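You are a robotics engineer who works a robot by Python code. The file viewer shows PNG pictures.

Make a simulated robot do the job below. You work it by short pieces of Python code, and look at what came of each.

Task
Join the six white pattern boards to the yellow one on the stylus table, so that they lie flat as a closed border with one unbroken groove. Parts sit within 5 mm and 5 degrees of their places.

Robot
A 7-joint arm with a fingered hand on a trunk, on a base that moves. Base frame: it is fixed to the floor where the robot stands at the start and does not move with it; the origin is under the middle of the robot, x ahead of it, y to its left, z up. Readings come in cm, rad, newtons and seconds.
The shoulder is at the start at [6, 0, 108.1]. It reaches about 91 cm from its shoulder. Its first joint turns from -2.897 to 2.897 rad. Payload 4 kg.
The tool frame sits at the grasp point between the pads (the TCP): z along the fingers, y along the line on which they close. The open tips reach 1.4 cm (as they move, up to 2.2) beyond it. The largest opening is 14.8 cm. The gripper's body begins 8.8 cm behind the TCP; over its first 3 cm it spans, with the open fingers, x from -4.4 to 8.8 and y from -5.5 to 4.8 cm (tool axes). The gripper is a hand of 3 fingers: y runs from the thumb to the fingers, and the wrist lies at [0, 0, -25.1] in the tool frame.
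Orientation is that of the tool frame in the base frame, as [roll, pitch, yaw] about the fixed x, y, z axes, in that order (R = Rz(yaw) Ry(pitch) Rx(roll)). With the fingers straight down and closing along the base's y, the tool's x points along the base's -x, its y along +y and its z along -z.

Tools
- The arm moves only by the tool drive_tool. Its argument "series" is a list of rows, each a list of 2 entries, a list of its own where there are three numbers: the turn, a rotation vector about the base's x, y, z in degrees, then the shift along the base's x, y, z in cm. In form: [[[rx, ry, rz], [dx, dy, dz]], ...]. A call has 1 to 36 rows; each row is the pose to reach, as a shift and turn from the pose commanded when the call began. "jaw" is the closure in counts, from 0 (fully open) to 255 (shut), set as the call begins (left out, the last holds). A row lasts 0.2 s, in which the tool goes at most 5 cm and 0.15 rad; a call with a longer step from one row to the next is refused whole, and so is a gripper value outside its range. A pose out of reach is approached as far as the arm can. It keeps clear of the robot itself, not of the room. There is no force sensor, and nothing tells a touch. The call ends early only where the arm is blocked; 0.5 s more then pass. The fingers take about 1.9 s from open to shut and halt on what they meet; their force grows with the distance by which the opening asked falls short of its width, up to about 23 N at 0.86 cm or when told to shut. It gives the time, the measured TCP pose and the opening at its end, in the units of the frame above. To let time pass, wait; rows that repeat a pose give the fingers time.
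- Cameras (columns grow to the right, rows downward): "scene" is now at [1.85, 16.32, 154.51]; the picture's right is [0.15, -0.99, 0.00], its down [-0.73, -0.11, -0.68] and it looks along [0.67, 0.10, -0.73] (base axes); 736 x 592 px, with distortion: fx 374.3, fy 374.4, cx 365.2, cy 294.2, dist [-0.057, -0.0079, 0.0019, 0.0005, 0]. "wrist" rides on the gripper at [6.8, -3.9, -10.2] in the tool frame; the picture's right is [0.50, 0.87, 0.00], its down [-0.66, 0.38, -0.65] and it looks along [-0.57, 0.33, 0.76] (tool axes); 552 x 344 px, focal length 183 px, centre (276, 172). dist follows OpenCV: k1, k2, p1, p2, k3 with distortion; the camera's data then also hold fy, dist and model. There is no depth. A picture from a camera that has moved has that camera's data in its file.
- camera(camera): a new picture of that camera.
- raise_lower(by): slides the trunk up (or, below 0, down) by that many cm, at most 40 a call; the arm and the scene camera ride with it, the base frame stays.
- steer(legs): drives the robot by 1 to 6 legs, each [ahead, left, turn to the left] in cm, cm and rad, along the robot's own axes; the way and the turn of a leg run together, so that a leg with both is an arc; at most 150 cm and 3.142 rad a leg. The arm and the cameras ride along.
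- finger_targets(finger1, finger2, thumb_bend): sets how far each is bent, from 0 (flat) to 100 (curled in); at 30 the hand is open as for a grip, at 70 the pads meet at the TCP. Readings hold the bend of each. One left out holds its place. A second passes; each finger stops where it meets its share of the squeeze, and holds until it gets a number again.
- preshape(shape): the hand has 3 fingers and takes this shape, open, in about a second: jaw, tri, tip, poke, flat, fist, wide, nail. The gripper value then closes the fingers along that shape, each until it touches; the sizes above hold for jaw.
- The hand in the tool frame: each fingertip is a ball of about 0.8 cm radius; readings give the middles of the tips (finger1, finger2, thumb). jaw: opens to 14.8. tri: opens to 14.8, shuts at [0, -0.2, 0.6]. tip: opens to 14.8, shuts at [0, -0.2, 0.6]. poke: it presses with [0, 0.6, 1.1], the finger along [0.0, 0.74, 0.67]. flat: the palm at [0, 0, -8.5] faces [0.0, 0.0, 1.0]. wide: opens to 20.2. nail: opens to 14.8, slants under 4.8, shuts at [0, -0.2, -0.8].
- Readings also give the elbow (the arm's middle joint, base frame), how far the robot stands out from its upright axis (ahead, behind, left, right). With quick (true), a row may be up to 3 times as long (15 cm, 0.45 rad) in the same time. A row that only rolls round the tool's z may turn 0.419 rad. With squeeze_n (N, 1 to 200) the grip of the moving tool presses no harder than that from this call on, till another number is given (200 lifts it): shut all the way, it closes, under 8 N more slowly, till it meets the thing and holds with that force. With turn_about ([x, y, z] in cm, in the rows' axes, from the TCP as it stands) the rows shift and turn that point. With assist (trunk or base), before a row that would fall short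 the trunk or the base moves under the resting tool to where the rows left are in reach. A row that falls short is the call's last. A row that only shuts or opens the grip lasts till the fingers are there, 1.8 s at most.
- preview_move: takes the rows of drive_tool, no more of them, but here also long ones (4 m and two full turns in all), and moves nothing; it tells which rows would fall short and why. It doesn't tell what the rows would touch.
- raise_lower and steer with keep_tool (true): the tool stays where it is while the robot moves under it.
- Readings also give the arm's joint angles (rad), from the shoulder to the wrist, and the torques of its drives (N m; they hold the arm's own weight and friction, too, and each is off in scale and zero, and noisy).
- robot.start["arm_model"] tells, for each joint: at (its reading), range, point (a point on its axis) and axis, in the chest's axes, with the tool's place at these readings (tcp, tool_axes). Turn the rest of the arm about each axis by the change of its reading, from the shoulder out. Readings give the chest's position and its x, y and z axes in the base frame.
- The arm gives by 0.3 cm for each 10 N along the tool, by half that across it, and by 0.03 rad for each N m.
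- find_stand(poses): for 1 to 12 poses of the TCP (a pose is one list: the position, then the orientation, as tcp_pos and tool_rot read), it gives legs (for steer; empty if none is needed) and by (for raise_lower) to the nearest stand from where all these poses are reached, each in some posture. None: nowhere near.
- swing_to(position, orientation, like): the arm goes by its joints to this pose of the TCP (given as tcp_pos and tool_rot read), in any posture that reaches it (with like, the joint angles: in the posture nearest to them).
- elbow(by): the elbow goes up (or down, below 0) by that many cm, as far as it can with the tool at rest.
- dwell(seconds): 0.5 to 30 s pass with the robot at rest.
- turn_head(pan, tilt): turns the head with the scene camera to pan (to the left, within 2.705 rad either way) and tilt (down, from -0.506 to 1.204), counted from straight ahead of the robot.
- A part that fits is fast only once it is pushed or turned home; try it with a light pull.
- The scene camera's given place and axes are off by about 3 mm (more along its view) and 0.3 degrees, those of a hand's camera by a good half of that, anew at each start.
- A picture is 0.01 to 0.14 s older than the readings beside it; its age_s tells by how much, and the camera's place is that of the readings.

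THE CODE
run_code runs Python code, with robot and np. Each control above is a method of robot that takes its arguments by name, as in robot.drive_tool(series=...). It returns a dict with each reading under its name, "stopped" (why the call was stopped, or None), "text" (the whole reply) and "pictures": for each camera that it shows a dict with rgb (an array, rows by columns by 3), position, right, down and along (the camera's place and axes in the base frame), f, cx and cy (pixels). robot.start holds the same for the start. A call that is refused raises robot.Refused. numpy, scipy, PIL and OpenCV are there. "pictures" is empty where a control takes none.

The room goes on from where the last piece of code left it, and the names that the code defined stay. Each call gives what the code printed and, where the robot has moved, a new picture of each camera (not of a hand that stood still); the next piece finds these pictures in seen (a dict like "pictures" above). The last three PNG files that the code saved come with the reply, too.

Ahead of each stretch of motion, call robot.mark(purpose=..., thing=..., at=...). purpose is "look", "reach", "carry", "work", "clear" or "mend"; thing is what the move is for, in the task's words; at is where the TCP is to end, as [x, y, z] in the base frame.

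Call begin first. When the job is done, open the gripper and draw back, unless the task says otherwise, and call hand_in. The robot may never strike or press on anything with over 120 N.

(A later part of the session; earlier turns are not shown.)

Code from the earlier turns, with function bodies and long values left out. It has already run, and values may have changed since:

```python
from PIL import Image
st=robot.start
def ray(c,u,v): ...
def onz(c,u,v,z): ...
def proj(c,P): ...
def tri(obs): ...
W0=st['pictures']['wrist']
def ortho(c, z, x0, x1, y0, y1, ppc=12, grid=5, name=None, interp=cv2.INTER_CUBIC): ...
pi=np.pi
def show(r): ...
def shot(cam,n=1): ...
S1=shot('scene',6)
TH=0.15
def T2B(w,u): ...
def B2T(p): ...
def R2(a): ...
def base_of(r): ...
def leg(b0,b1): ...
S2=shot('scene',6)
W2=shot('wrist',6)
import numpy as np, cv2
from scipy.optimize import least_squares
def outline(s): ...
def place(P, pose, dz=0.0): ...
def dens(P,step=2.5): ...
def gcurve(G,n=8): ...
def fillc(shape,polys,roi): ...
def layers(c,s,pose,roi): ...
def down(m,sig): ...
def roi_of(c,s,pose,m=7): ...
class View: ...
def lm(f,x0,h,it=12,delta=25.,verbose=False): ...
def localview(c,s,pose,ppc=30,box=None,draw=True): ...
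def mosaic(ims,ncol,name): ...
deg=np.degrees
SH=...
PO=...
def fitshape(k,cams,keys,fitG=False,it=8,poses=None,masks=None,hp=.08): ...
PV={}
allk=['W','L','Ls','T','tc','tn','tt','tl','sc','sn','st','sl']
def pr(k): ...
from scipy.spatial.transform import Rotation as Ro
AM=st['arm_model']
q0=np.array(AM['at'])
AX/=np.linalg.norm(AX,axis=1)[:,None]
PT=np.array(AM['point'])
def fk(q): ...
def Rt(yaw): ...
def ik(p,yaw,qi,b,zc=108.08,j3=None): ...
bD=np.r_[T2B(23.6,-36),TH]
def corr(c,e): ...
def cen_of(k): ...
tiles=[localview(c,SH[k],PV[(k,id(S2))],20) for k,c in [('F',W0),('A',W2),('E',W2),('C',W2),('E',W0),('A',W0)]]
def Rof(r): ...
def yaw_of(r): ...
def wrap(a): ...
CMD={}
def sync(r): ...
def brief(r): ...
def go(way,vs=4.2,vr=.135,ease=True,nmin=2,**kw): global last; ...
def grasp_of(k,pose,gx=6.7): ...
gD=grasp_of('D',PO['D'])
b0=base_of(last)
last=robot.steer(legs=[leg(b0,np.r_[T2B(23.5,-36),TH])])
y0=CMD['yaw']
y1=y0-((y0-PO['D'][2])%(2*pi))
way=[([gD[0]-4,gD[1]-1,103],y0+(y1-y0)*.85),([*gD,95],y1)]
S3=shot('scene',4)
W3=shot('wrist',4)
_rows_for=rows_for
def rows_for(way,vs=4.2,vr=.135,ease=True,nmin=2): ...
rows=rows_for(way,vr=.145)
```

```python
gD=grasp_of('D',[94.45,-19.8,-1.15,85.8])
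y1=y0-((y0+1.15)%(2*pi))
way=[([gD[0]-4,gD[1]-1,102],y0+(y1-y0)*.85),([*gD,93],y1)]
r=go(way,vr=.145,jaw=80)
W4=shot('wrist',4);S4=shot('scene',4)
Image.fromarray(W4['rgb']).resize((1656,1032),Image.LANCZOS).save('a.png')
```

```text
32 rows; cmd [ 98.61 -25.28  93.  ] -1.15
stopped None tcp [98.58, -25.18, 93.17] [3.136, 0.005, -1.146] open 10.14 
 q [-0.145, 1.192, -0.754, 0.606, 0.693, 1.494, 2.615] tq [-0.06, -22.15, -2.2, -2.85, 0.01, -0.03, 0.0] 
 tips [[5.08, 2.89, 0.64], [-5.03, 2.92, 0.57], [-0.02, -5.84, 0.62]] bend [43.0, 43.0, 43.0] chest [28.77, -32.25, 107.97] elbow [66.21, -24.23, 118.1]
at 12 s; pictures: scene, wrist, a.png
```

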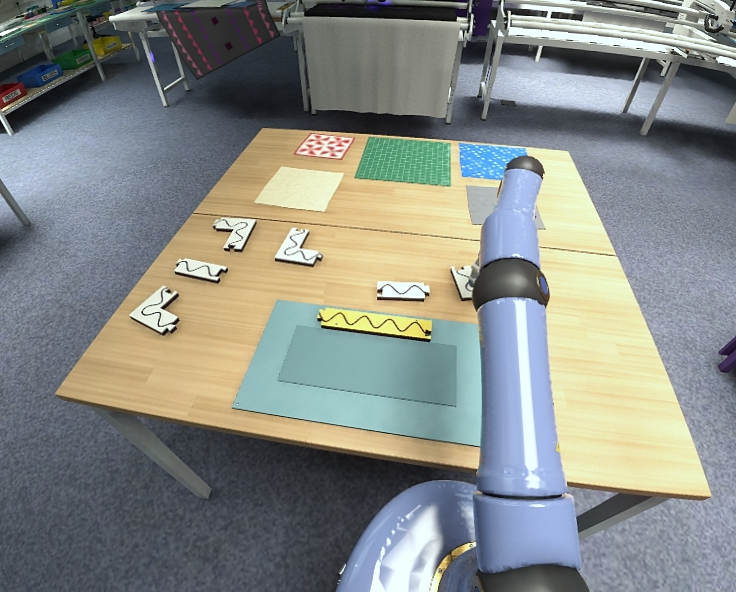

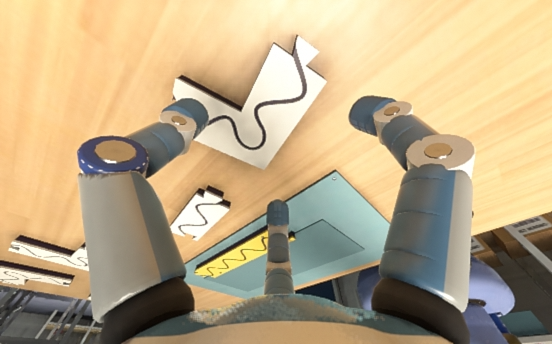

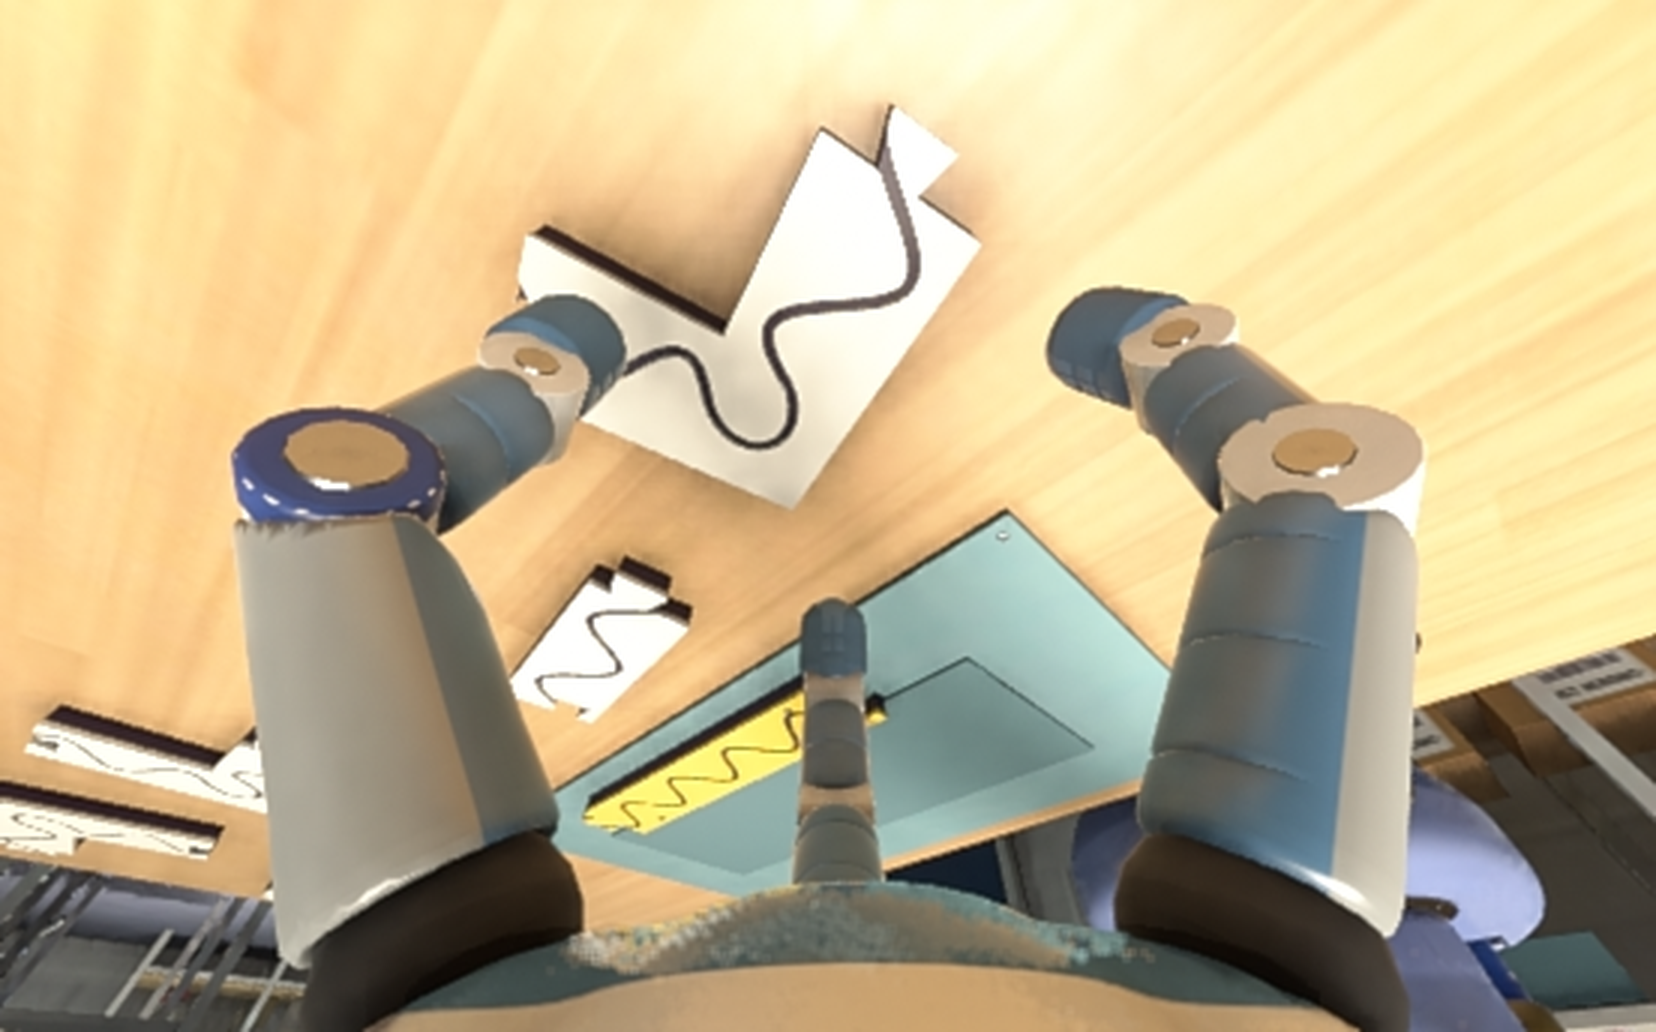

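```python
lib2=r'''
def nconv(I,w,sig):
    out=0;den=0
    for s,k in ((sig,1.),(sig*3,.02),(sig*10,4e-4)):
        out=out+k*cv2.GaussianBlur(I*w[...,None],(0,0),s); den=den+k*cv2.GaussianBlur(w,(0,0),s)
    mean=(I*w[...,None]).sum((0,1))/max(w.sum(),1e-6)
    return (out+1e-7*mean)/(den+1e-7)[...,None]
class View:
    def __init__(v,c,s,pose,mask=None,band=3,sig=.5):
        v.c=c; v.roi=r=roi_of(c,s,pose,10); v.sig=sig
        v.I=I=c.get('rgbf',c['rgb'].astype(np.float32))[r[1]:r[3],r[0]:r[2]]
        T,S,G=layers(c,s,pose,r); t,sd,g=[down(x,0) for x in (T,S,G)]
        ok=np.ones(t.shape,bool) if mask is None else mask[r[1]:r[3],r[0]:r[2]]
        el=lambda n:cv2.getStructuringElement(2,(2*n+1,2*n+1))
        cls=np.where(g>.5,3,np.where(t>.5,1,np.where(sd>.5,2,0))).astype(np.uint8)
        edge=(cv2.dilate(cls,el(1))!=cv2.erode(cls,el(1)))|((g>0)&(g<1))
        v.m=(cv2.dilate(edge.astype(np.uint8),el(band-1))>0)&ok
        pure=lambda x,n:((cv2.erode((x>.98).astype(np.uint8),el(n))>0)&ok).astype(np.float32)
        v.Ft=nconv(I,pure(t-g,1),4); v.Fb=nconv(I,pure(1-t-sd,2),3)
        v.w=1/(1+nconv((I-v.Fb)**2,pure(1-t-sd,2),3).mean(2)/400)
    def res(v,s,pose,full=False):
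        t,sd,g=[down(x,v.sig) for x in layers(v.c,s,pose,v.roi)]
        m=v.m; M=(t-g)[...,None]*v.Ft+(1-t-sd)[...,None]*v.Fb
        lap=lambda x:x-cv2.GaussianBlur(x,(7,7),1.2)
        LM=lap(M); R=[];o=v.I.copy()
        A0=[sd[m],g[m],lap(sd)[m],lap(g)[m]]
        for ch in range(3):
            A=np.stack(A0+[LM[...,ch][m]],1).astype(float); Y=(v.I-M)[...,ch][m]
            pri=np.array([3.,1.,1.,1.,1.]); mu=np.array([40.,60.,0,0,0])
            co=np.linalg.solve(A.T@A+np.diag(pri)*.3,A.T@Y+.3*pri*mu); R.append((A@co-Y)*v.w[m])
            if full: o[...,ch][m]+=A@co-Y
        return o if full else np.concatenate(R)
def polymask(polys,shape=(344,552),sc=3):
    m=np.ones(shape,np.uint8)
    for p in polys: cv2.fillPoly(m,[np.round(np.array(p)/sc).astype(np.int32)],0)
    return cv2.erode(m,np.ones((5,5),np.uint8),borderValue=1)>0
'''
exec(lib2)
MOPEN=polymask([[(235,450),(270,412),(385,408),(440,370),(482,362),(482,335),(530,300),(585,294),(620,320),(626,370),(580,420),(560,460),(445,530),(500,600),(560,830),(585,940),(585,1032),(280,1032),(235,520)],
 [(800,640),(812,602),(850,600),(868,630),(885,890),(1130,930),(1130,1032),(560,1032),(560,930),(792,885)],
 [(1045,350),(1065,305),(1110,286),(1180,295),(1235,310),(1245,350),(1310,404),(1400,415),(1426,460),(1412,1032),(1112,1032),(1115,870),(1140,780),(1210,515),(1135,420),(1065,392)]])
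SH['D']['gw']=.28
p=[94.45,-19.8,-1.15,85.8]
for i in range(2):
    ps,e=fitshape('D',[W4],[],poses=[p],masks=[MOPEN],it=8); p=ps[0]; print(np.round(p,3),e)
SH['D'].update(tn=1.3,tt=2.1)
for i in range(2):
    ps,e=fitshape('D',[W4],['W','L','Ls','T','tc','tn','tt','tl','gw'],True,poses=[p],masks=[MOPEN],it=8,hp=.04); p=ps[0]; print(np.round(p,3),e); pr('D')
v=View(W4,SH['D'],p,MOPEN)
Image.fromarray(np.clip(np.hstack([v.I,v.res(SH['D'],p,True)]),0,255).astype(np.uint8)).resize((1600,int(800*v.I.shape[0]/v.I.shape[1])),0).save('b.png')
mosaic([localview(W4,SH['D'],p,60,draw=2)],1,'a.png')
```

```text
[ 94.31  -19.735  -1.143  85.8  ] 18.276572173799106
[ 94.248 -19.708  -1.148  85.8  ] 17.946866222313965
[ 93.904 -19.804  -1.147  85.8  ] 15.317942621501425
D W 5.53 L 11.92 Ls 11.44 T 1.12 tc 3.52 tn -0.26 tt 1.59 tl 0.71 sc 2.22 sn 2.08 st 2.70 sl 1.11 gw 0.10
[ 93.854 -19.817  -1.153  85.8  ] 14.836031788319124
D W 5.48 L 11.89 Ls 11.52 T 1.13 tc 3.63 tn 0.11 tt 0.47 tl 0.62 sc 2.22 sn 2.08 st 2.70 sl 1.11 gw 0.10
at 12 s; pictures: b.png, a.png
```

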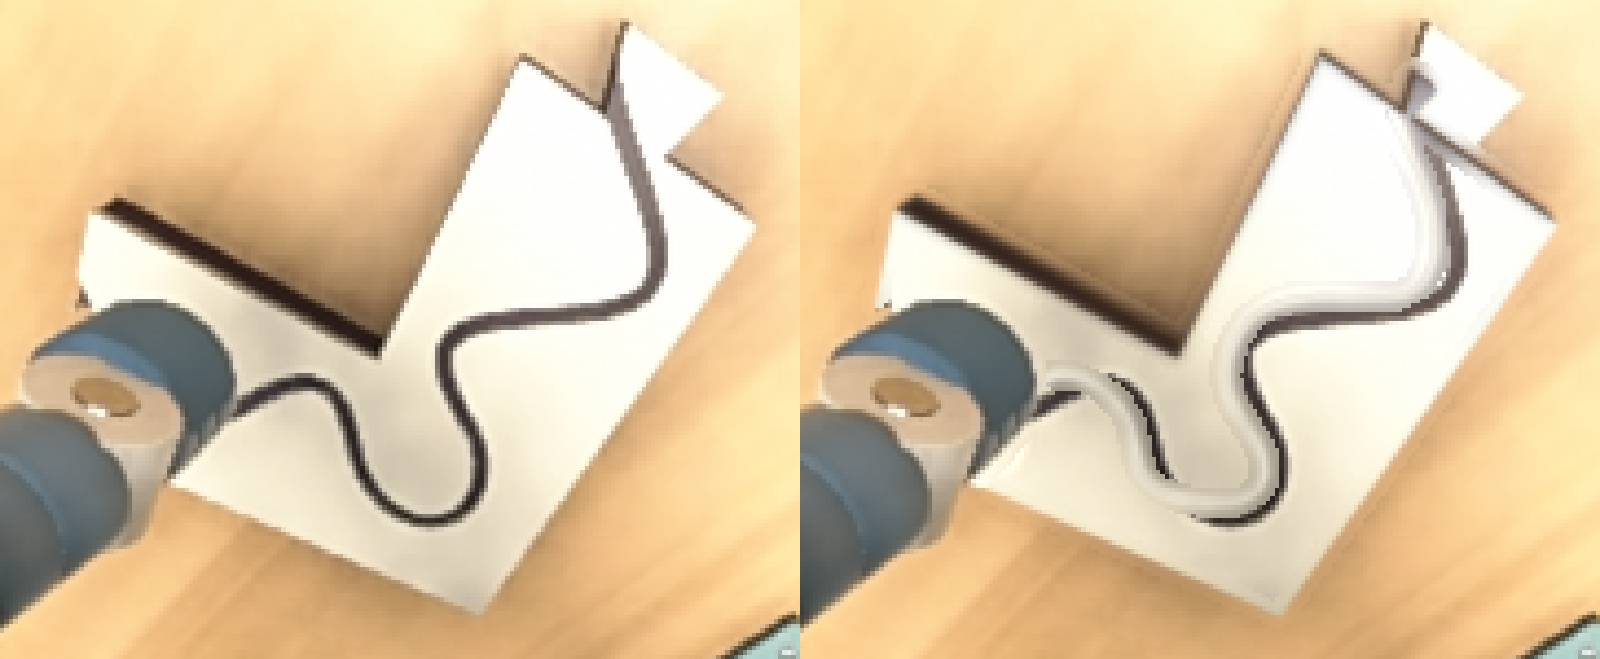

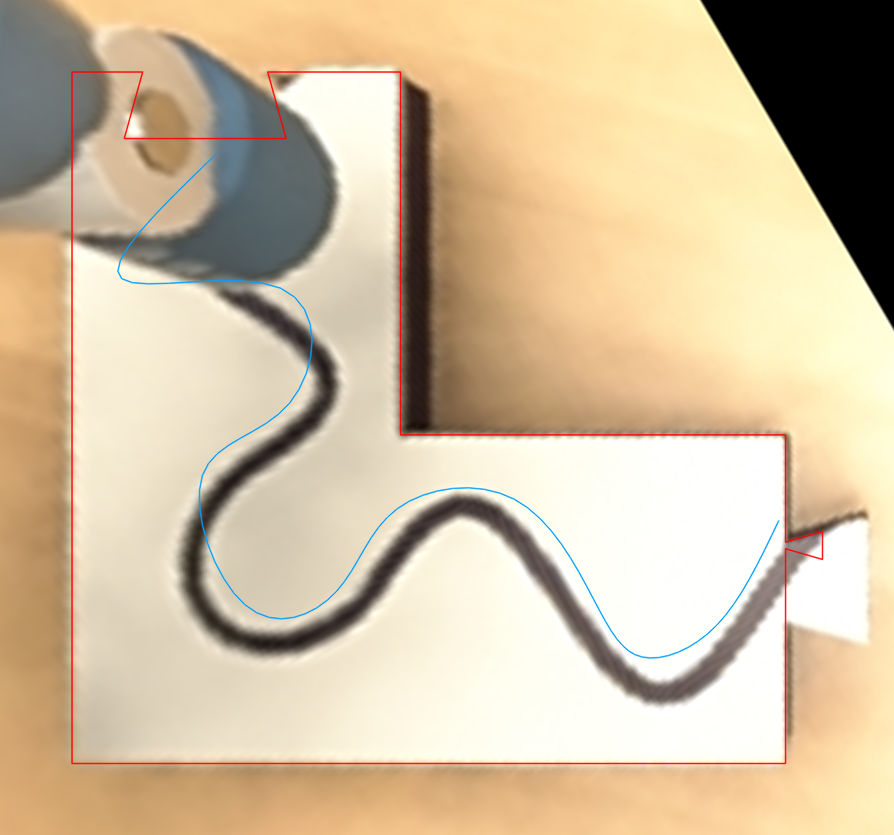

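```python
lib3=r'''
from scipy.ndimage import map_coordinates, gaussian_filter1d
def chan(c,k):
    I=c.get('rgbf',c['rgb'].astype(np.float32))
    return I[...,0] if k=='Y' else I[...,2]
def edges(c,k,s,pose,mask=None,search=2.5,step=1.5,skip=(),I=None,O=None,minc=10):
    I=chan(c,k) if I is None else I; O=outline(s) if O is None else O; out=[]
    ts=np.arange(-search-1.5,search+1.51,.1)
    for i in range(len(O)):
        if i in skip: continue
        a,b=O[i],O[(i+1)%len(O)]; pa,pb=proj(c,place(np.array([a,b]),pose)); Lp=np.linalg.norm(pb-pa)
        if Lp<5 or Lp>2000: continue
        f=np.linspace(2/Lp,1-2/Lp,max(2,int((Lp-4)/step)+1)); Q=a+(b-a)*f[:,None]
        P3=place(Q,pose)
        p=proj(c,P3); t=proj(c,place(Q+(b-a)*.001,pose))-p; t/=np.linalg.norm(t,axis=1)[:,None]
        d=(b-a)/np.linalg.norm(b-a); o=proj(c,place(Q+np.array([d[1],-d[0]])*.01,pose))-p
        n=t[:,::-1]*[-1,1]; n*=np.sign((n*o).sum(1))[:,None]
        for j in range(len(f)):
            if (P3[j]-c['position'])@c['along']<2: continue
            xy=p[j]+ts[:,None]*n[j]
            if xy[:,0].min()<1 or xy[:,1].min()<1 or xy[:,0].max()>I.shape[1]-2 or xy[:,1].max()>I.shape[0]-2: continue
            if mask is not None and not mask[xy[:,1].round().astype(int),xy[:,0].round().astype(int)].all(): continue
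            pr_=np.mean([map_coordinates(I,[xy[:,1]+e*t[j,1],xy[:,0]+e*t[j,0]],order=1) for e in(-.6,0,.6)],0)
            g=-gaussian_filter1d(pr_,5,order=1,mode='nearest')*10
            w=g*np.exp(-.5*(ts/search)**2); w[:15]=0; w[-15:]=0; m=int(w.argmax())
            if m<=15 or m>=len(ts)-16: continue
            while 1<m<len(ts)-2 and g[m+1]>g[m]: m+=1
            while 1<m<len(ts)-2 and g[m-1]>g[m]: m-=1
            if g[m]<minc or m<=1 or m>=len(ts)-2: continue
            dd=.5*(g[m-1]-g[m+1])/(g[m-1]-2*g[m]+g[m+1]-1e-9)
            out.append([i,f[j],*(p[j]+(ts[m]+.1*dd)*n[j]),*n[j],g[m]])
    return np.array(out).reshape(-1,7)
def eres(c,O,pose,E,bias=0.):
    # px, positive where the measured edge lies outside the model's
    i=E[:,0].astype(int); a=O[i]; b=O[(i+1)%len(O)]; Q=a+(b-a)*E[:,1:2]
    p=proj(c,place(Q,pose)); t=proj(c,place(Q+(b-a)*.001,pose))-p; t/=np.linalg.norm(t,axis=1)[:,None]+1e-12
    n=t[:,::-1]*[-1,1]; n*=np.sign((n*E[:,4:6]).sum(1))[:,None]
    return ((E[:,2:4]-p)*n).sum(1)-bias
def drawE(c,items,box,sc,name=None):
    o=cv2.resize(c['rgb'][box[1]:box[3],box[0]:box[2]],None,fx=sc,fy=sc,interpolation=cv2.INTER_CUBIC)
    f=lambda p:np.round(((p-box[:2]+.5)*sc-.5)*16).astype(np.int32)
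    for O,pose,E in items:
        if O is not None:
            P=place(dens(O,1),pose); P=P[(P-c['position'])@c['along']>2]
            cv2.polylines(o,[f(proj(c,P))],True,(255,0,0),1,cv2.LINE_AA,4)
        if E is not None:
            for p in f(E[:,2:4]): cv2.circle(o,tuple(int(x) for x in p),20,(0,0,255),-1,cv2.LINE_AA,4)
    if name: Image.fromarray(o).save(name)
    return o
'''
exec(lib3)
SH['D'].update(W=5.5,L=11.9,Ls=11.55,tc=3.08,tn=1.45,tt=2.15,tl=1.35,G=None)
p=[93.854,-19.817,-1.151,85.8]
E=edges(W4,'D',SH['D'],p,MOPEN)
drawE(W4,[(outline(SH['D']),p,E)],np.array([150,20,350,190]),6,'a.png')
for i in range(14):
    e=E[E[:,0]==i]
    if len(e): r_=eres(W4,outline(SH['D']),p,e); print(i,len(e),np.median(r_).round(2),r_.std().round(2),np.polyfit(e[:,1],r_,1)[0].round(2),e[:,6].mean().round())
```

```text
0 71 0.13 0.17 0.57 48.0
1 16 -0.19 0.05 0.11 78.0
2 11 0.41 0.08 0.32 45.0
3 15 0.28 0.1 -0.07 29.0
4 12 -1.69 0.43 -1.36 73.0
5 13 -0.22 0.06 -0.19 81.0
6 49 -0.75 0.2 0.63 75.0
7 47 -0.32 0.16 -0.12 64.0
8 11 0.45 0.67 -2.06 49.0
13 49 0.16 0.13 -0.43 46.0
at 12 s; pictures: a.png
```

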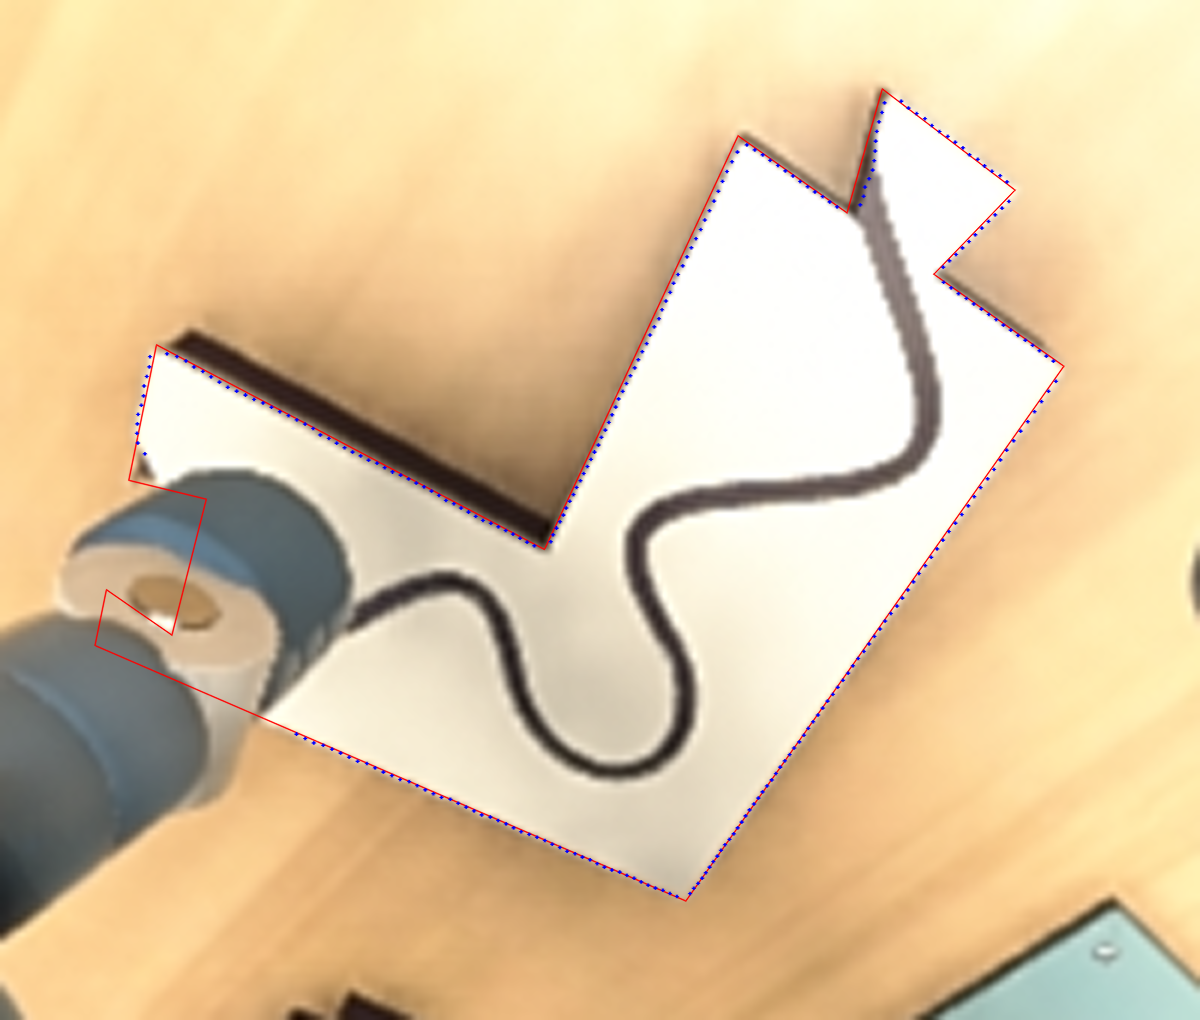

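```python
lib4=r'''
PAR={};PRI={}
def addp(n,v,sig=None,mu=None):
    if n not in PAR:
        PAR[n]=float(v); PRI[n]=(float(v if mu is None else mu),sig if sig else 1e3)
VIEWS={}  # name -> dict(c,type,stand,mask)
OBS={}    # (view,inst) -> E
INST={}   # inst -> (board, zparam)
def addview(name,c,typ,stand,mask=None):
    VIEWS[name]=dict(c=c,typ=typ,stand=stand,mask=mask)
    for i in range(6): addp('v.%s.%d'%(name,i),0,(.03 if i<3 else .0008))
    for i in range(3): addp('s.%s.%d'%(stand,i),0,1e-4 if stand=='1' else (.2 if i<2 else .002))
def camv(name,P=None):
    P=P or PAR; V=VIEWS[name]; t=V['typ']
    c=corr(V['c'],np.array([P['m.%s.%d'%(t,i)]+P['v.%s.%d'%(name,i)] for i in range(6)]))
    dx,dy,da=[P['s.%s.%d'%(V['stand'],i)] for i in range(3)]
    R=np.eye(3);R[:2,:2]=R2(da); o=np.array([70.,0,0])
    c['position']=R@(c['position']-o)+o+[dx,dy,0]
    for a in('right','down','along'): c[a]=R@c[a]
    return c
def shp(k,P=None):
    P=P or PAR
    if k=='M': return dict(rect=(P['M.L'],P['M.W']),T=.6)
    s={q:P[k+'.'+q] for q in allk if k+'.'+q in P}; s['W']=P['W']; s['T']=1.2; return s
_outline=outline if '_outline' not in globals() else _outline
def outline(s):
    if 'rect' in s: L,W=s['rect']; return np.array([(0,0),(L,0),(L,W),(0,W)],float)
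    return _outline(s)
def addinst(n,k,pose,z):
    INST[n]=(k,z)
    for i in range(3): addp('p.%s.%d'%(n,i),pose[i],1. if i<2 else .1)
def pos(n,P=None):
    P=P or PAR; return [P['p.%s.%d'%(n,i)] for i in range(3)]+[P[INST[n][1]]]
def measure(vn,n,search=2.,skip=(),align=True,mask=None):
    k=INST[n][0]; c=camv(vn); s=shp(k); p=np.array(pos(n)); O=outline(s)
    m=VIEWS[vn]['mask']
    if mask is not None: m=mask if m is None else m&mask
    sk=tuple(skip)+tuple(SKIP.get(k,()))
    if align:
        p,_=align_pose(c,k,s,p,m,sk,searches=(search*1.5,search))
    E=edges(c,k,s,p,m,search=search*.7,skip=sk)
    if len(E): E=E[np.abs(eres(c,O,p,E))<1.8]
    if len(E)>=6: OBS[(vn,n)]=E
    return p,E
def align_pose(c,k,s,p,m,sk=(),searches=(4,2.5,1.5),free=(0,1,2),bias=0.):
    O=outline(s); p=np.array(p,float); E=None; free=list(free)
    for se in searches:
        E=edges(c,k,s,p,m,search=se,skip=sk)
        if len(E)<6: break
        def f(x):
            q=p.copy(); q[free]+=x; return np.r_[eres(c,O,q,E,bias),x*np.array([.5,.5,5,.5,10,10])[free]]
        p[free]+=least_squares(f,np.zeros(len(free)),loss='soft_l1',f_scale=.3).x
    return p,E
def wts(E):
    i=E[:,0].astype(int); n=np.bincount(i)[i]; return 1/(.15*np.sqrt(np.maximum(n,6)/2.))
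def gres(key,P):
    vn,n=key; E=OBS[key]
    return eres(camv(vn,P),outline(shp(INST[n][0],P)),pos(n,P),E,P['b.'+VIEWS[vn]['typ']]*(INST[n][0]!='M'))
def deps(key):
    vn,n=key;V=VIEWS[vn];k=INST[n][0]
    pre=('m.%s.'%V['typ'],'v.%s.'%vn,'s.%s.'%V['stand'],k+'.','p.%s.'%n)
    return [q for q in PAR if q.startswith(pre) or q in('W','b.'+V['typ'],INST[n][1])]
LINK=[]
def BA(it=5):
    global COV,IDX
    names=list(PAR); IDX=idx={n:i for i,n in enumerate(names)}
    for _ in range(it):
        H=np.diag([1/PRI[n][1]**2 for n in names]); g=np.array([(PAR[n]-PRI[n][0])/PRI[n][1]**2 for n in names])
        for co,mu,sg in LINK:
            j=np.zeros(len(names))
            for n,a in co.items(): j[idx[n]]=a/sg
            H+=np.outer(j,j); g+=j*(sum(a*PAR[n] for n,a in co.items())-mu)/sg
        for key in OBS:
            r=gres(key,PAR); w=wts(OBS[key])**2/(1+(r/.45)**2); d=deps(key); J=[]
            for q in d:
                o=PAR[q]; PAR[q]=o+1e-4; J.append((gres(key,PAR)-r)/1e-4); PAR[q]=o
            J=np.array(J).T; ii=[idx[q] for q in d]
            H[np.ix_(ii,ii)]+=J.T@(J*w[:,None]); g[ii]+=J.T@(w*r)
        dx=-np.linalg.solve(H,g)
        for n,x in zip(names,dx): PAR[n]+=x
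    COV=np.linalg.inv(H)
def rep(*pre):
    for p in pre: print(p,' '.join('%s=%.3f(%.3f)'%(n[len(p):],PAR[n],np.sqrt(COV[IDX[n],IDX[n]])) for n in PAR if n.startswith(p)))
def rms():
    print(' '.join('%s/%s:%d,%.2f'%(*k,len(OBS[k]),np.median(np.abs(gres(k,PAR)))*1.48) for k in OBS))
'''
exec(lib4)
SKIP={'D':(4,)}
for t,a,b in(('S',.25,.004),('W',.13,.0022)):
    for i in range(6): addp('m.%s.%d'%(t,i),0,(a*(1.5 if i==2 else 1)) if i<3 else b)
    addp('b.'+t,0,.2)
addp('W',5.4);addp('z.T',86.);addp('z.Y',86.6);addp('z.M',85.4)
SH['D'].update(L=11.6,Ls=11.2)
SH['C'].update(tc=2.7,tn=2.1,tt=2.8);SH['F'].update(tn=2.,tt=2.7,sn=1.4,st=2.1);SH['E'].update(tn=1.3,tt=2.,tl=1.3,tc=1.75);SH['Y'].update(tn=2.,tt=2.7);SH['B'].update(tn=1.2,tt=1.9,tc=3.75);SH['A'].update(sn=1.5,st=2.2)
for k in 'ABCDEFY':
    for q in allk:
        if q in SH[k] and q not in('W','T'): addp(k+'.'+q,SH[k][q],.3)
    addinst(k,k,PV[(k,id(S2))],'z.Y' if k=='Y' else 'z.T')
addp('M.L',50.6,1);addp('M.W',28.8,1)
addinst('M','M',[51.8,19.5,TH-pi/2],'z.M')
MFULL=polymask([[(270,520),(273,450),(320,415),(345,290),(360,250),(420,228),(480,245),(505,290),(478,380),(470,520),(505,600),(560,830),(585,940),(585,1032),(280,1032)],
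 [(800,680),(812,648),(850,645),(868,680),(885,890),(1130,930),(1130,1032),(560,1032),(560,930),(792,885)],
 [(1168,290),(1200,240),(1250,226),(1300,245),(1332,290),(1360,405),(1400,415),(1426,460),(1412,1032),(1112,1032),(1115,870),(1140,780),(1210,515),(1195,380)]])
addview('S1',S1,'S','0');addview('S2',S2,'S','1');addview('S3',S3,'S','2')
addview('W0',W0,'W','0',MFULL);addview('W2',W2,'W','1',MFULL);addview('W3',W3,'W','2',MFULL);addview('W4',W4,'W','2',MOPEN)
todo=[(v,n) for v in('S1','S2','S3') for n in 'ABCDEFYM']+[(v,n) for v in('W0','W2','W3','W4') for n in 'DFYM' if (v,n)!=('W0','D')]+[('W3','B'),('W4','B'),('W4','E')]
for rnd in range(3):
    for v,n in todo: measure(v,n,search=2.5 if v=='W4' and rnd==0 else 1.6)
    BA(3)
rms();rep('m.S.','m.W.','b.','s.','z.','W','M.',*[k+'.' for k in 'YDAEFCB'],'p.D.','p.Y.','p.M.')
drawE(camv('W4'),[(outline(shp(INST[n][0])),pos(n),OBS.get(('W4',n))) for n in 'DFYMBE'],np.array([0,20,420,310]),4,'a.png');
drawE(camv('S2'),[(outline(shp(INST[n][0])),pos(n),OBS.get(('S2',n))) for n in 'ABCDEFYM'],np.array([200,210,620,470]),4,'b.png');
```

```text
S1/A:61,0.26 S1/B:63,0.17 S1/C:79,0.08 S1/D:62,0.17 S1/E:65,0.13 S1/F:59,0.21 S1/Y:95,0.14 S1/M:295,0.25 S2/A:73,0.28 S2/B:76,0.17 S2/C:100,0.08 S2/D:85,0.17 S2/E:74,0.10 S2/F:79,0.16 S2/Y:168,0.18 S2/M:408,0.20 S3/A:72,0.11 S3/B:76,0.09 S3/C:90,0.11 S3/D:81,0.14 S3/E:69,0.10 S3/F:75,0.13 S3/Y:162,0.17 S3/M:399,0.27 W0/F:35,0.27 W0/Y:63,0.08 W0/M:168,0.18 W2/D:64,0.20 W2/F:49,0.18 W2/Y:113,0.21 W2/M:275,0.28 W3/D:45,0.14 W3/F:39,0.11 W3/Y:88,0.16 W3/M:149,0.21 W4/D:280,0.13 W4/F:87,0.10 W4/Y:100,0.16 W4/M:200,0.30 W3/B:41,0.09 W4/B:107,0.26
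m.S. 0=0.408(0.100) 1=-0.177(0.120) 2=-0.114(0.161) 3=-0.001(0.001) 4=-0.001(0.001) 5=0.001(0.001)
m.W. 0=-0.151(0.061) 1=-0.041(0.102) 2=0.046(0.122) 3=-0.004(0.001) 4=0.000(0.001) 5=0.003(0.001)
b. S=0.269(0.026) W=0.386(0.028)
s. 0.0=-0.143(0.064) 0.1=0.051(0.070) 0.2=0.000(0.001) 1.0=0.000(0.000) 1.1=0.000(0.000) 1.2=0.000(0.000) 2.0=0.014(0.056) 2.1=-0.198(0.061) 2.2=-0.001(0.001)
z. T=86.379(0.150) Y=86.936(0.150) M=85.505(0.150)
W =5.197(0.018)
M. L=51.026(0.095) W=28.961(0.057)
Y. L=25.005(0.055) tc=1.999(0.039) tn=2.051(0.155) tt=2.733(0.166) tl=1.295(0.034) sc=3.662(0.034) sn=1.248(0.125) st=2.146(0.132) sl=1.365(0.029)
D. L=11.398(0.032) Ls=11.117(0.032) tc=3.005(0.101) tn=1.442(0.203) tt=2.196(0.203) tl=1.334(0.009) sc=2.220(0.300) sn=2.084(0.300) st=2.697(0.300) sl=1.340(0.035)
A. L=11.083(0.214) Ls=13.936(0.061) tc=2.544(0.300) tn=2.672(0.300) tt=3.319(0.300) tl=1.276(0.214) sc=3.113(0.300) sn=1.500(0.300) st=2.200(0.300) sl=1.350(0.056)
E. L=13.314(0.205) tc=1.321(0.121) tn=1.023(0.285) tt=2.063(0.278) tl=1.363(0.053) sc=2.649(0.115) sn=2.497(0.269) st=3.436(0.267) sl=1.385(0.204)
F. L=11.620(0.036) tc=3.193(0.028) tn=1.733(0.093) tt=2.712(0.087) tl=1.353(0.023) sc=1.612(0.036) sn=1.325(0.161) st=2.353(0.152) sl=1.322(0.030)
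C. L=11.438(0.040) Ls=11.054(0.051) tc=2.786(0.050) tn=2.184(0.226) tt=2.901(0.185) tl=1.340(0.032) sc=3.162(0.113) sn=1.895(0.273) st=2.753(0.272) sl=1.301(0.046)
B. L=11.101(0.044) Ls=13.857(0.067) tc=3.750(0.300) tn=1.200(0.300) tt=1.900(0.300) tl=1.297(0.300) sc=2.801(0.069) sn=2.296(0.179) st=3.253(0.205) sl=1.371(0.060)
p.D. 0=94.363(0.077) 1=-20.230(0.078) 2=-1.155(0.002)
p.Y. 0=84.347(0.064) 1=-14.362(0.066) 2=1.720(0.002)
p.M. 0=51.816(0.066) 1=19.108(0.073) 2=-1.419(0.002)
at 12 s; pictures: a.png, b.png
```

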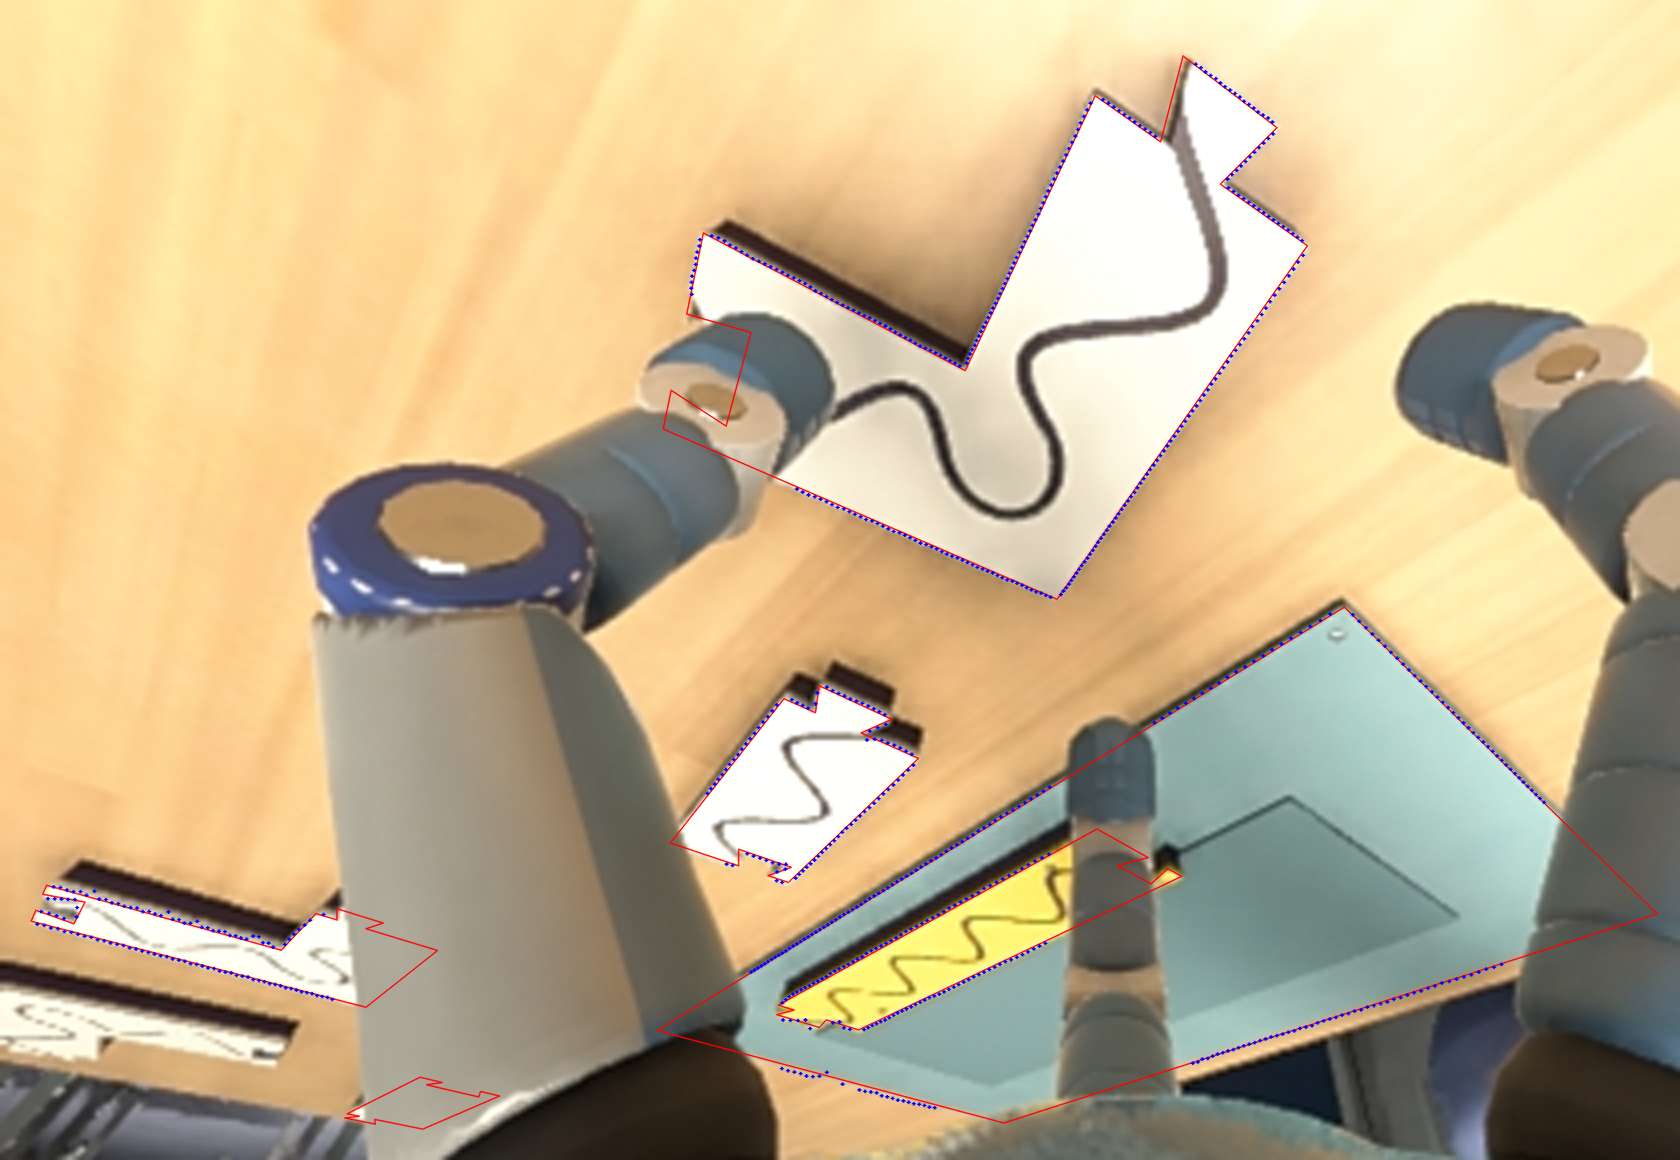

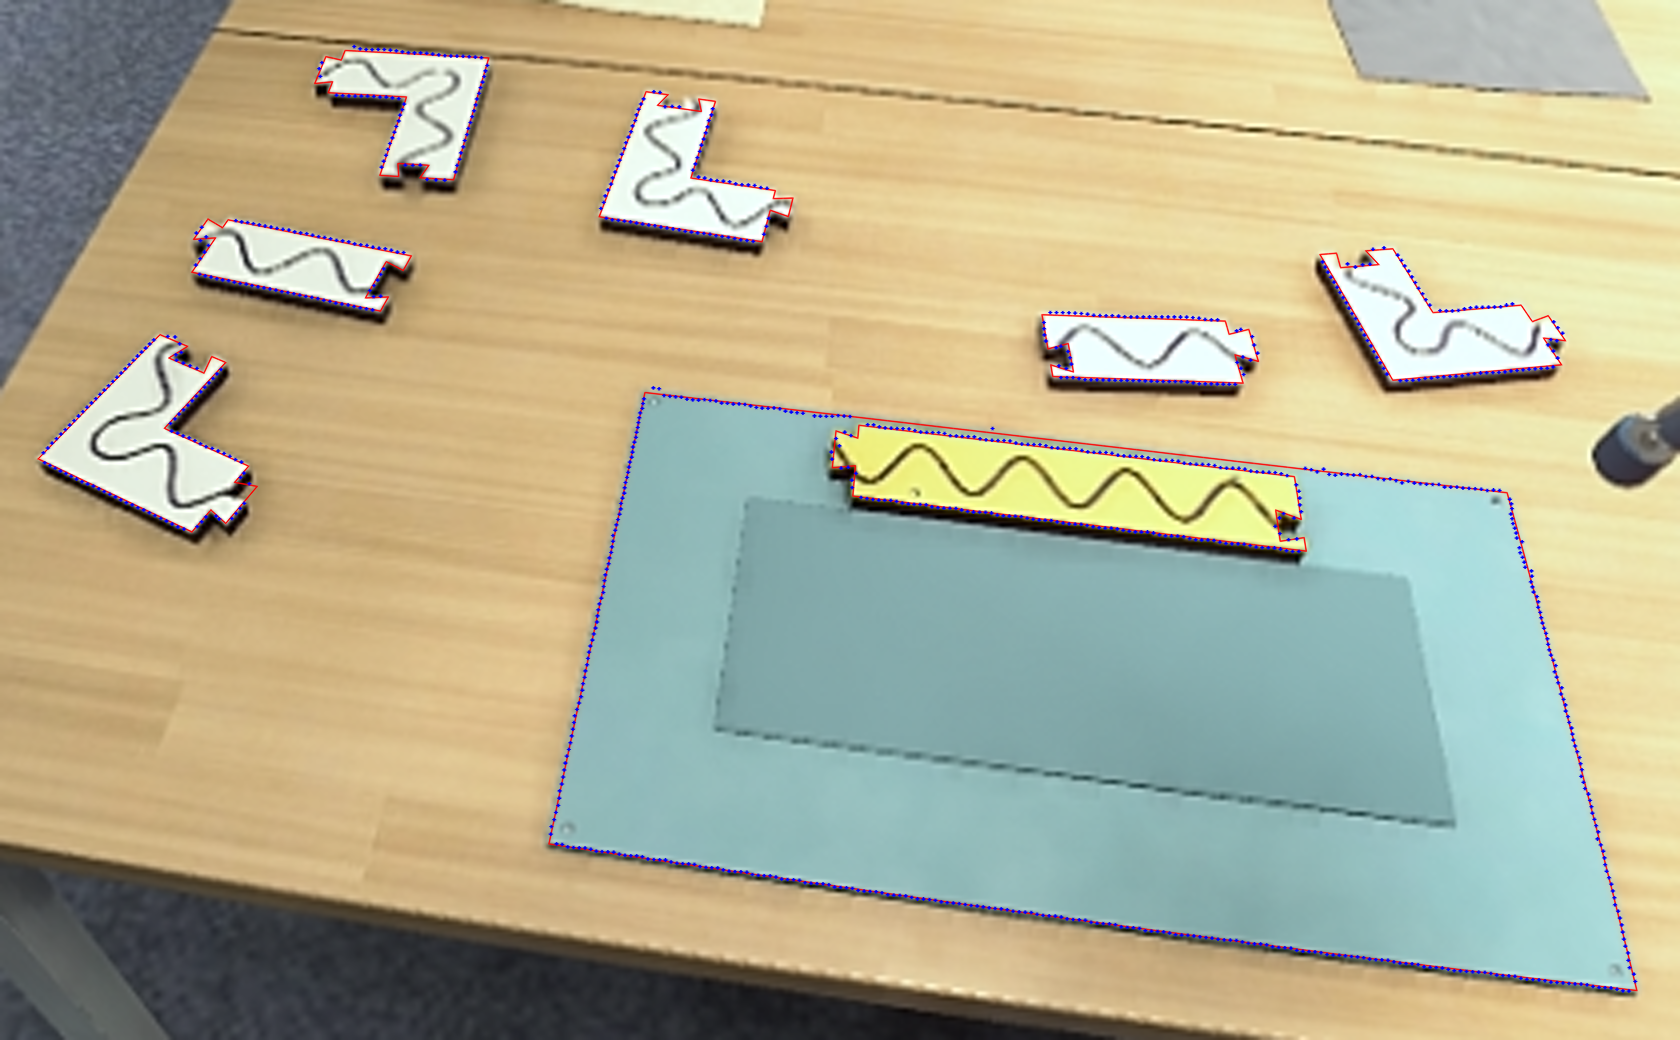

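```python
def wall(vn,n,i,f0=.2,f1=.8,rng=2.2):
    c=camv(vn);k=INST[n][0];O=outline(shp(k));p=pos(n);I=c['rgbf'].mean(2)
    Q=O[i]+(O[(i+1)%len(O)]-O[i])*np.linspace(f0,f1,40)[:,None]; ds=np.arange(-.8,rng,.02)
    pr_=np.array([map_coordinates(I,proj(c,place(Q,p,-d)).T[::-1],order=1).mean() for d in ds]); g=np.gradient(pr_,ds)
    return ds[g.argmin()].round(2),ds[g.argmax()].round(2),(np.linalg.norm(proj(c,place(Q[:1],p,-1))-proj(c,place(Q[:1],p)))).round(1)
print(wall('W4','D',7),wall('W4','F',3),wall('W4','B',7),wall('W4','Y',0,.4,.9),wall('W4','M',2,.05,.2,1.5))
print(wall('S2','B',0),wall('S2','F',0),wall('S2','Y',6),wall('S2','C',0))
def to_read(stand,p):
    dx,dy,da=[PAR['s.%s.%d'%(stand,i)] for i in range(3)]; o=np.array([70.,0])
    return [*(R2(-da)@(np.array(p[:2])-[dx,dy]-o)+o),p[2]-da,*p[3:]]
def grasp_of(pose,gx,flip=False):
    W=PAR['W']; r=(W+1.6)/1.5; y=r/2-.8
    return place(np.array([gx,W-y if flip else y]),pose)[0][:2]
pD=to_read('2',pos('D')); gD=grasp_of(pD,6.6); print(pD,gD)
```

```text
(np.float64(0.02), np.float64(1.26), np.float64(4.4)) (np.float64(0.04), np.float64(1.32), np.float64(5.6)) (np.float64(0.32), np.float64(1.34), np.float64(6.6)) (np.float64(0.08), np.float64(1.26), np.float64(5.2)) (np.float64(0.06), np.float64(0.48), np.float64(5.2))
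(np.float64(0.04), np.float64(1.22), np.float64(2.7)) (np.float64(0.08), np.float64(1.26), np.float64(2.8)) (np.float64(0.08), np.float64(1.28), np.float64(2.7)) (np.float64(0.18), np.float64(1.36), np.float64(2.9))
[np.float64(94.35983734458415), np.float64(-20.018804654289347), np.float64(-1.1544648742375954), np.float64(86.37905087068769)] [ 98.36929633 -25.46234143]
at 12 s; pictures: none, as the robot has not moved
```

```python
robot.mark(purpose='reach',thing='white corner board for the far left corner',at=[*gD,86.6])
yD=CMD['yaw']+wrap(pD[2]-CMD['yaw'])
r=go([([*gD,90.5],yD),([*gD,86.6],yD)],vs=1.5)
W5=shot('wrist',4)
addview('W5',W5,'W','2',MOPEN)
for n in 'DFYM': measure('W5',n,2.5)
BA(3);rms();rep('m.W.','b.','z.','W','D.','p.D.')
drawE(camv('W5'),[(outline(shp(INST[n][0])),pos(n),OBS.get(('W5',n))) for n in 'DFYM'],np.array([0,0,552,344]),3,'a.png');
```

```text
6 rows; cmd [ 98.37 -25.46  86.6 ] -1.154
stopped None tcp [98.46, -25.45, 86.73] [3.137, 0.005, -1.156] open 10.14 
 q [-0.173, 1.239, -0.728, 0.728, 0.703, 1.347, 2.581] tq [0.14, -22.08, -2.51, -2.9, 0.04, -0.07, 0.0] 
 tips [[5.08, 2.89, 0.64], [-5.03, 2.92, 0.57], [-0.02, -5.84, 0.62]] bend [43.0, 43.0, 43.0] chest [28.78, -32.24, 107.97] elbow [66.43, -23.07, 116.8]
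S1/A:61,0.27 S1/B:63,0.17 S1/C:79,0.09 S1/D:62,0.16 S1/E:65,0.12 S1/F:59,0.20 S1/Y:95,0.14 S1/M:295,0.26 S2/A:73,0.27 S2/B:76,0.17 S2/C:100,0.08 S2/D:85,0.19 S2/E:74,0.10 S2/F:79,0.16 S2/Y:168,0.17 S2/M:408,0.21 S3/A:72,0.10 S3/B:76,0.09 S3/C:90,0.11 S3/D:81,0.15 S3/E:69,0.10 S3/F:75,0.14 S3/Y:162,0.16 S3/M:399,0.27 W0/F:35,0.28 W0/Y:63,0.08 W0/M:168,0.20 W2/D:64,0.21 W2/F:49,0.19 W2/Y:113,0.20 W2/M:275,0.28 W3/D:45,0.17 W3/F:39,0.12 W3/Y:88,0.16 W3/M:149,0.28 W4/D:280,0.14 W4/F:87,0.10 W4/Y:100,0.22 W4/M:200,0.12 W3/B:41,0.09 W4/B:107,0.24 W5/D:308,0.12 W5/F:53,0.10 W5/Y:46,0.20 W5/M:91,0.20
m.W. 0=-0.133(0.059) 1=0.024(0.099) 2=0.135(0.118) 3=-0.004(0.001) 4=0.000(0.001) 5=0.003(0.001)
b. S=0.292(0.022) W=0.393(0.026)
z. T=86.504(0.145) Y=87.062(0.145) M=85.603(0.146)
W =5.164(0.015)
D. L=11.349(0.026) Ls=11.053(0.027) tc=2.991(0.100) tn=1.449(0.201) tt=2.195(0.201) tl=1.312(0.006) sc=2.220(0.300) sn=2.084(0.300) st=2.697(0.300) sl=1.329(0.035)
p.D. 0=94.300(0.070) 1=-20.170(0.073) 2=-1.155(0.002)
at 14 s; pictures: scene, wrist, a.png
```

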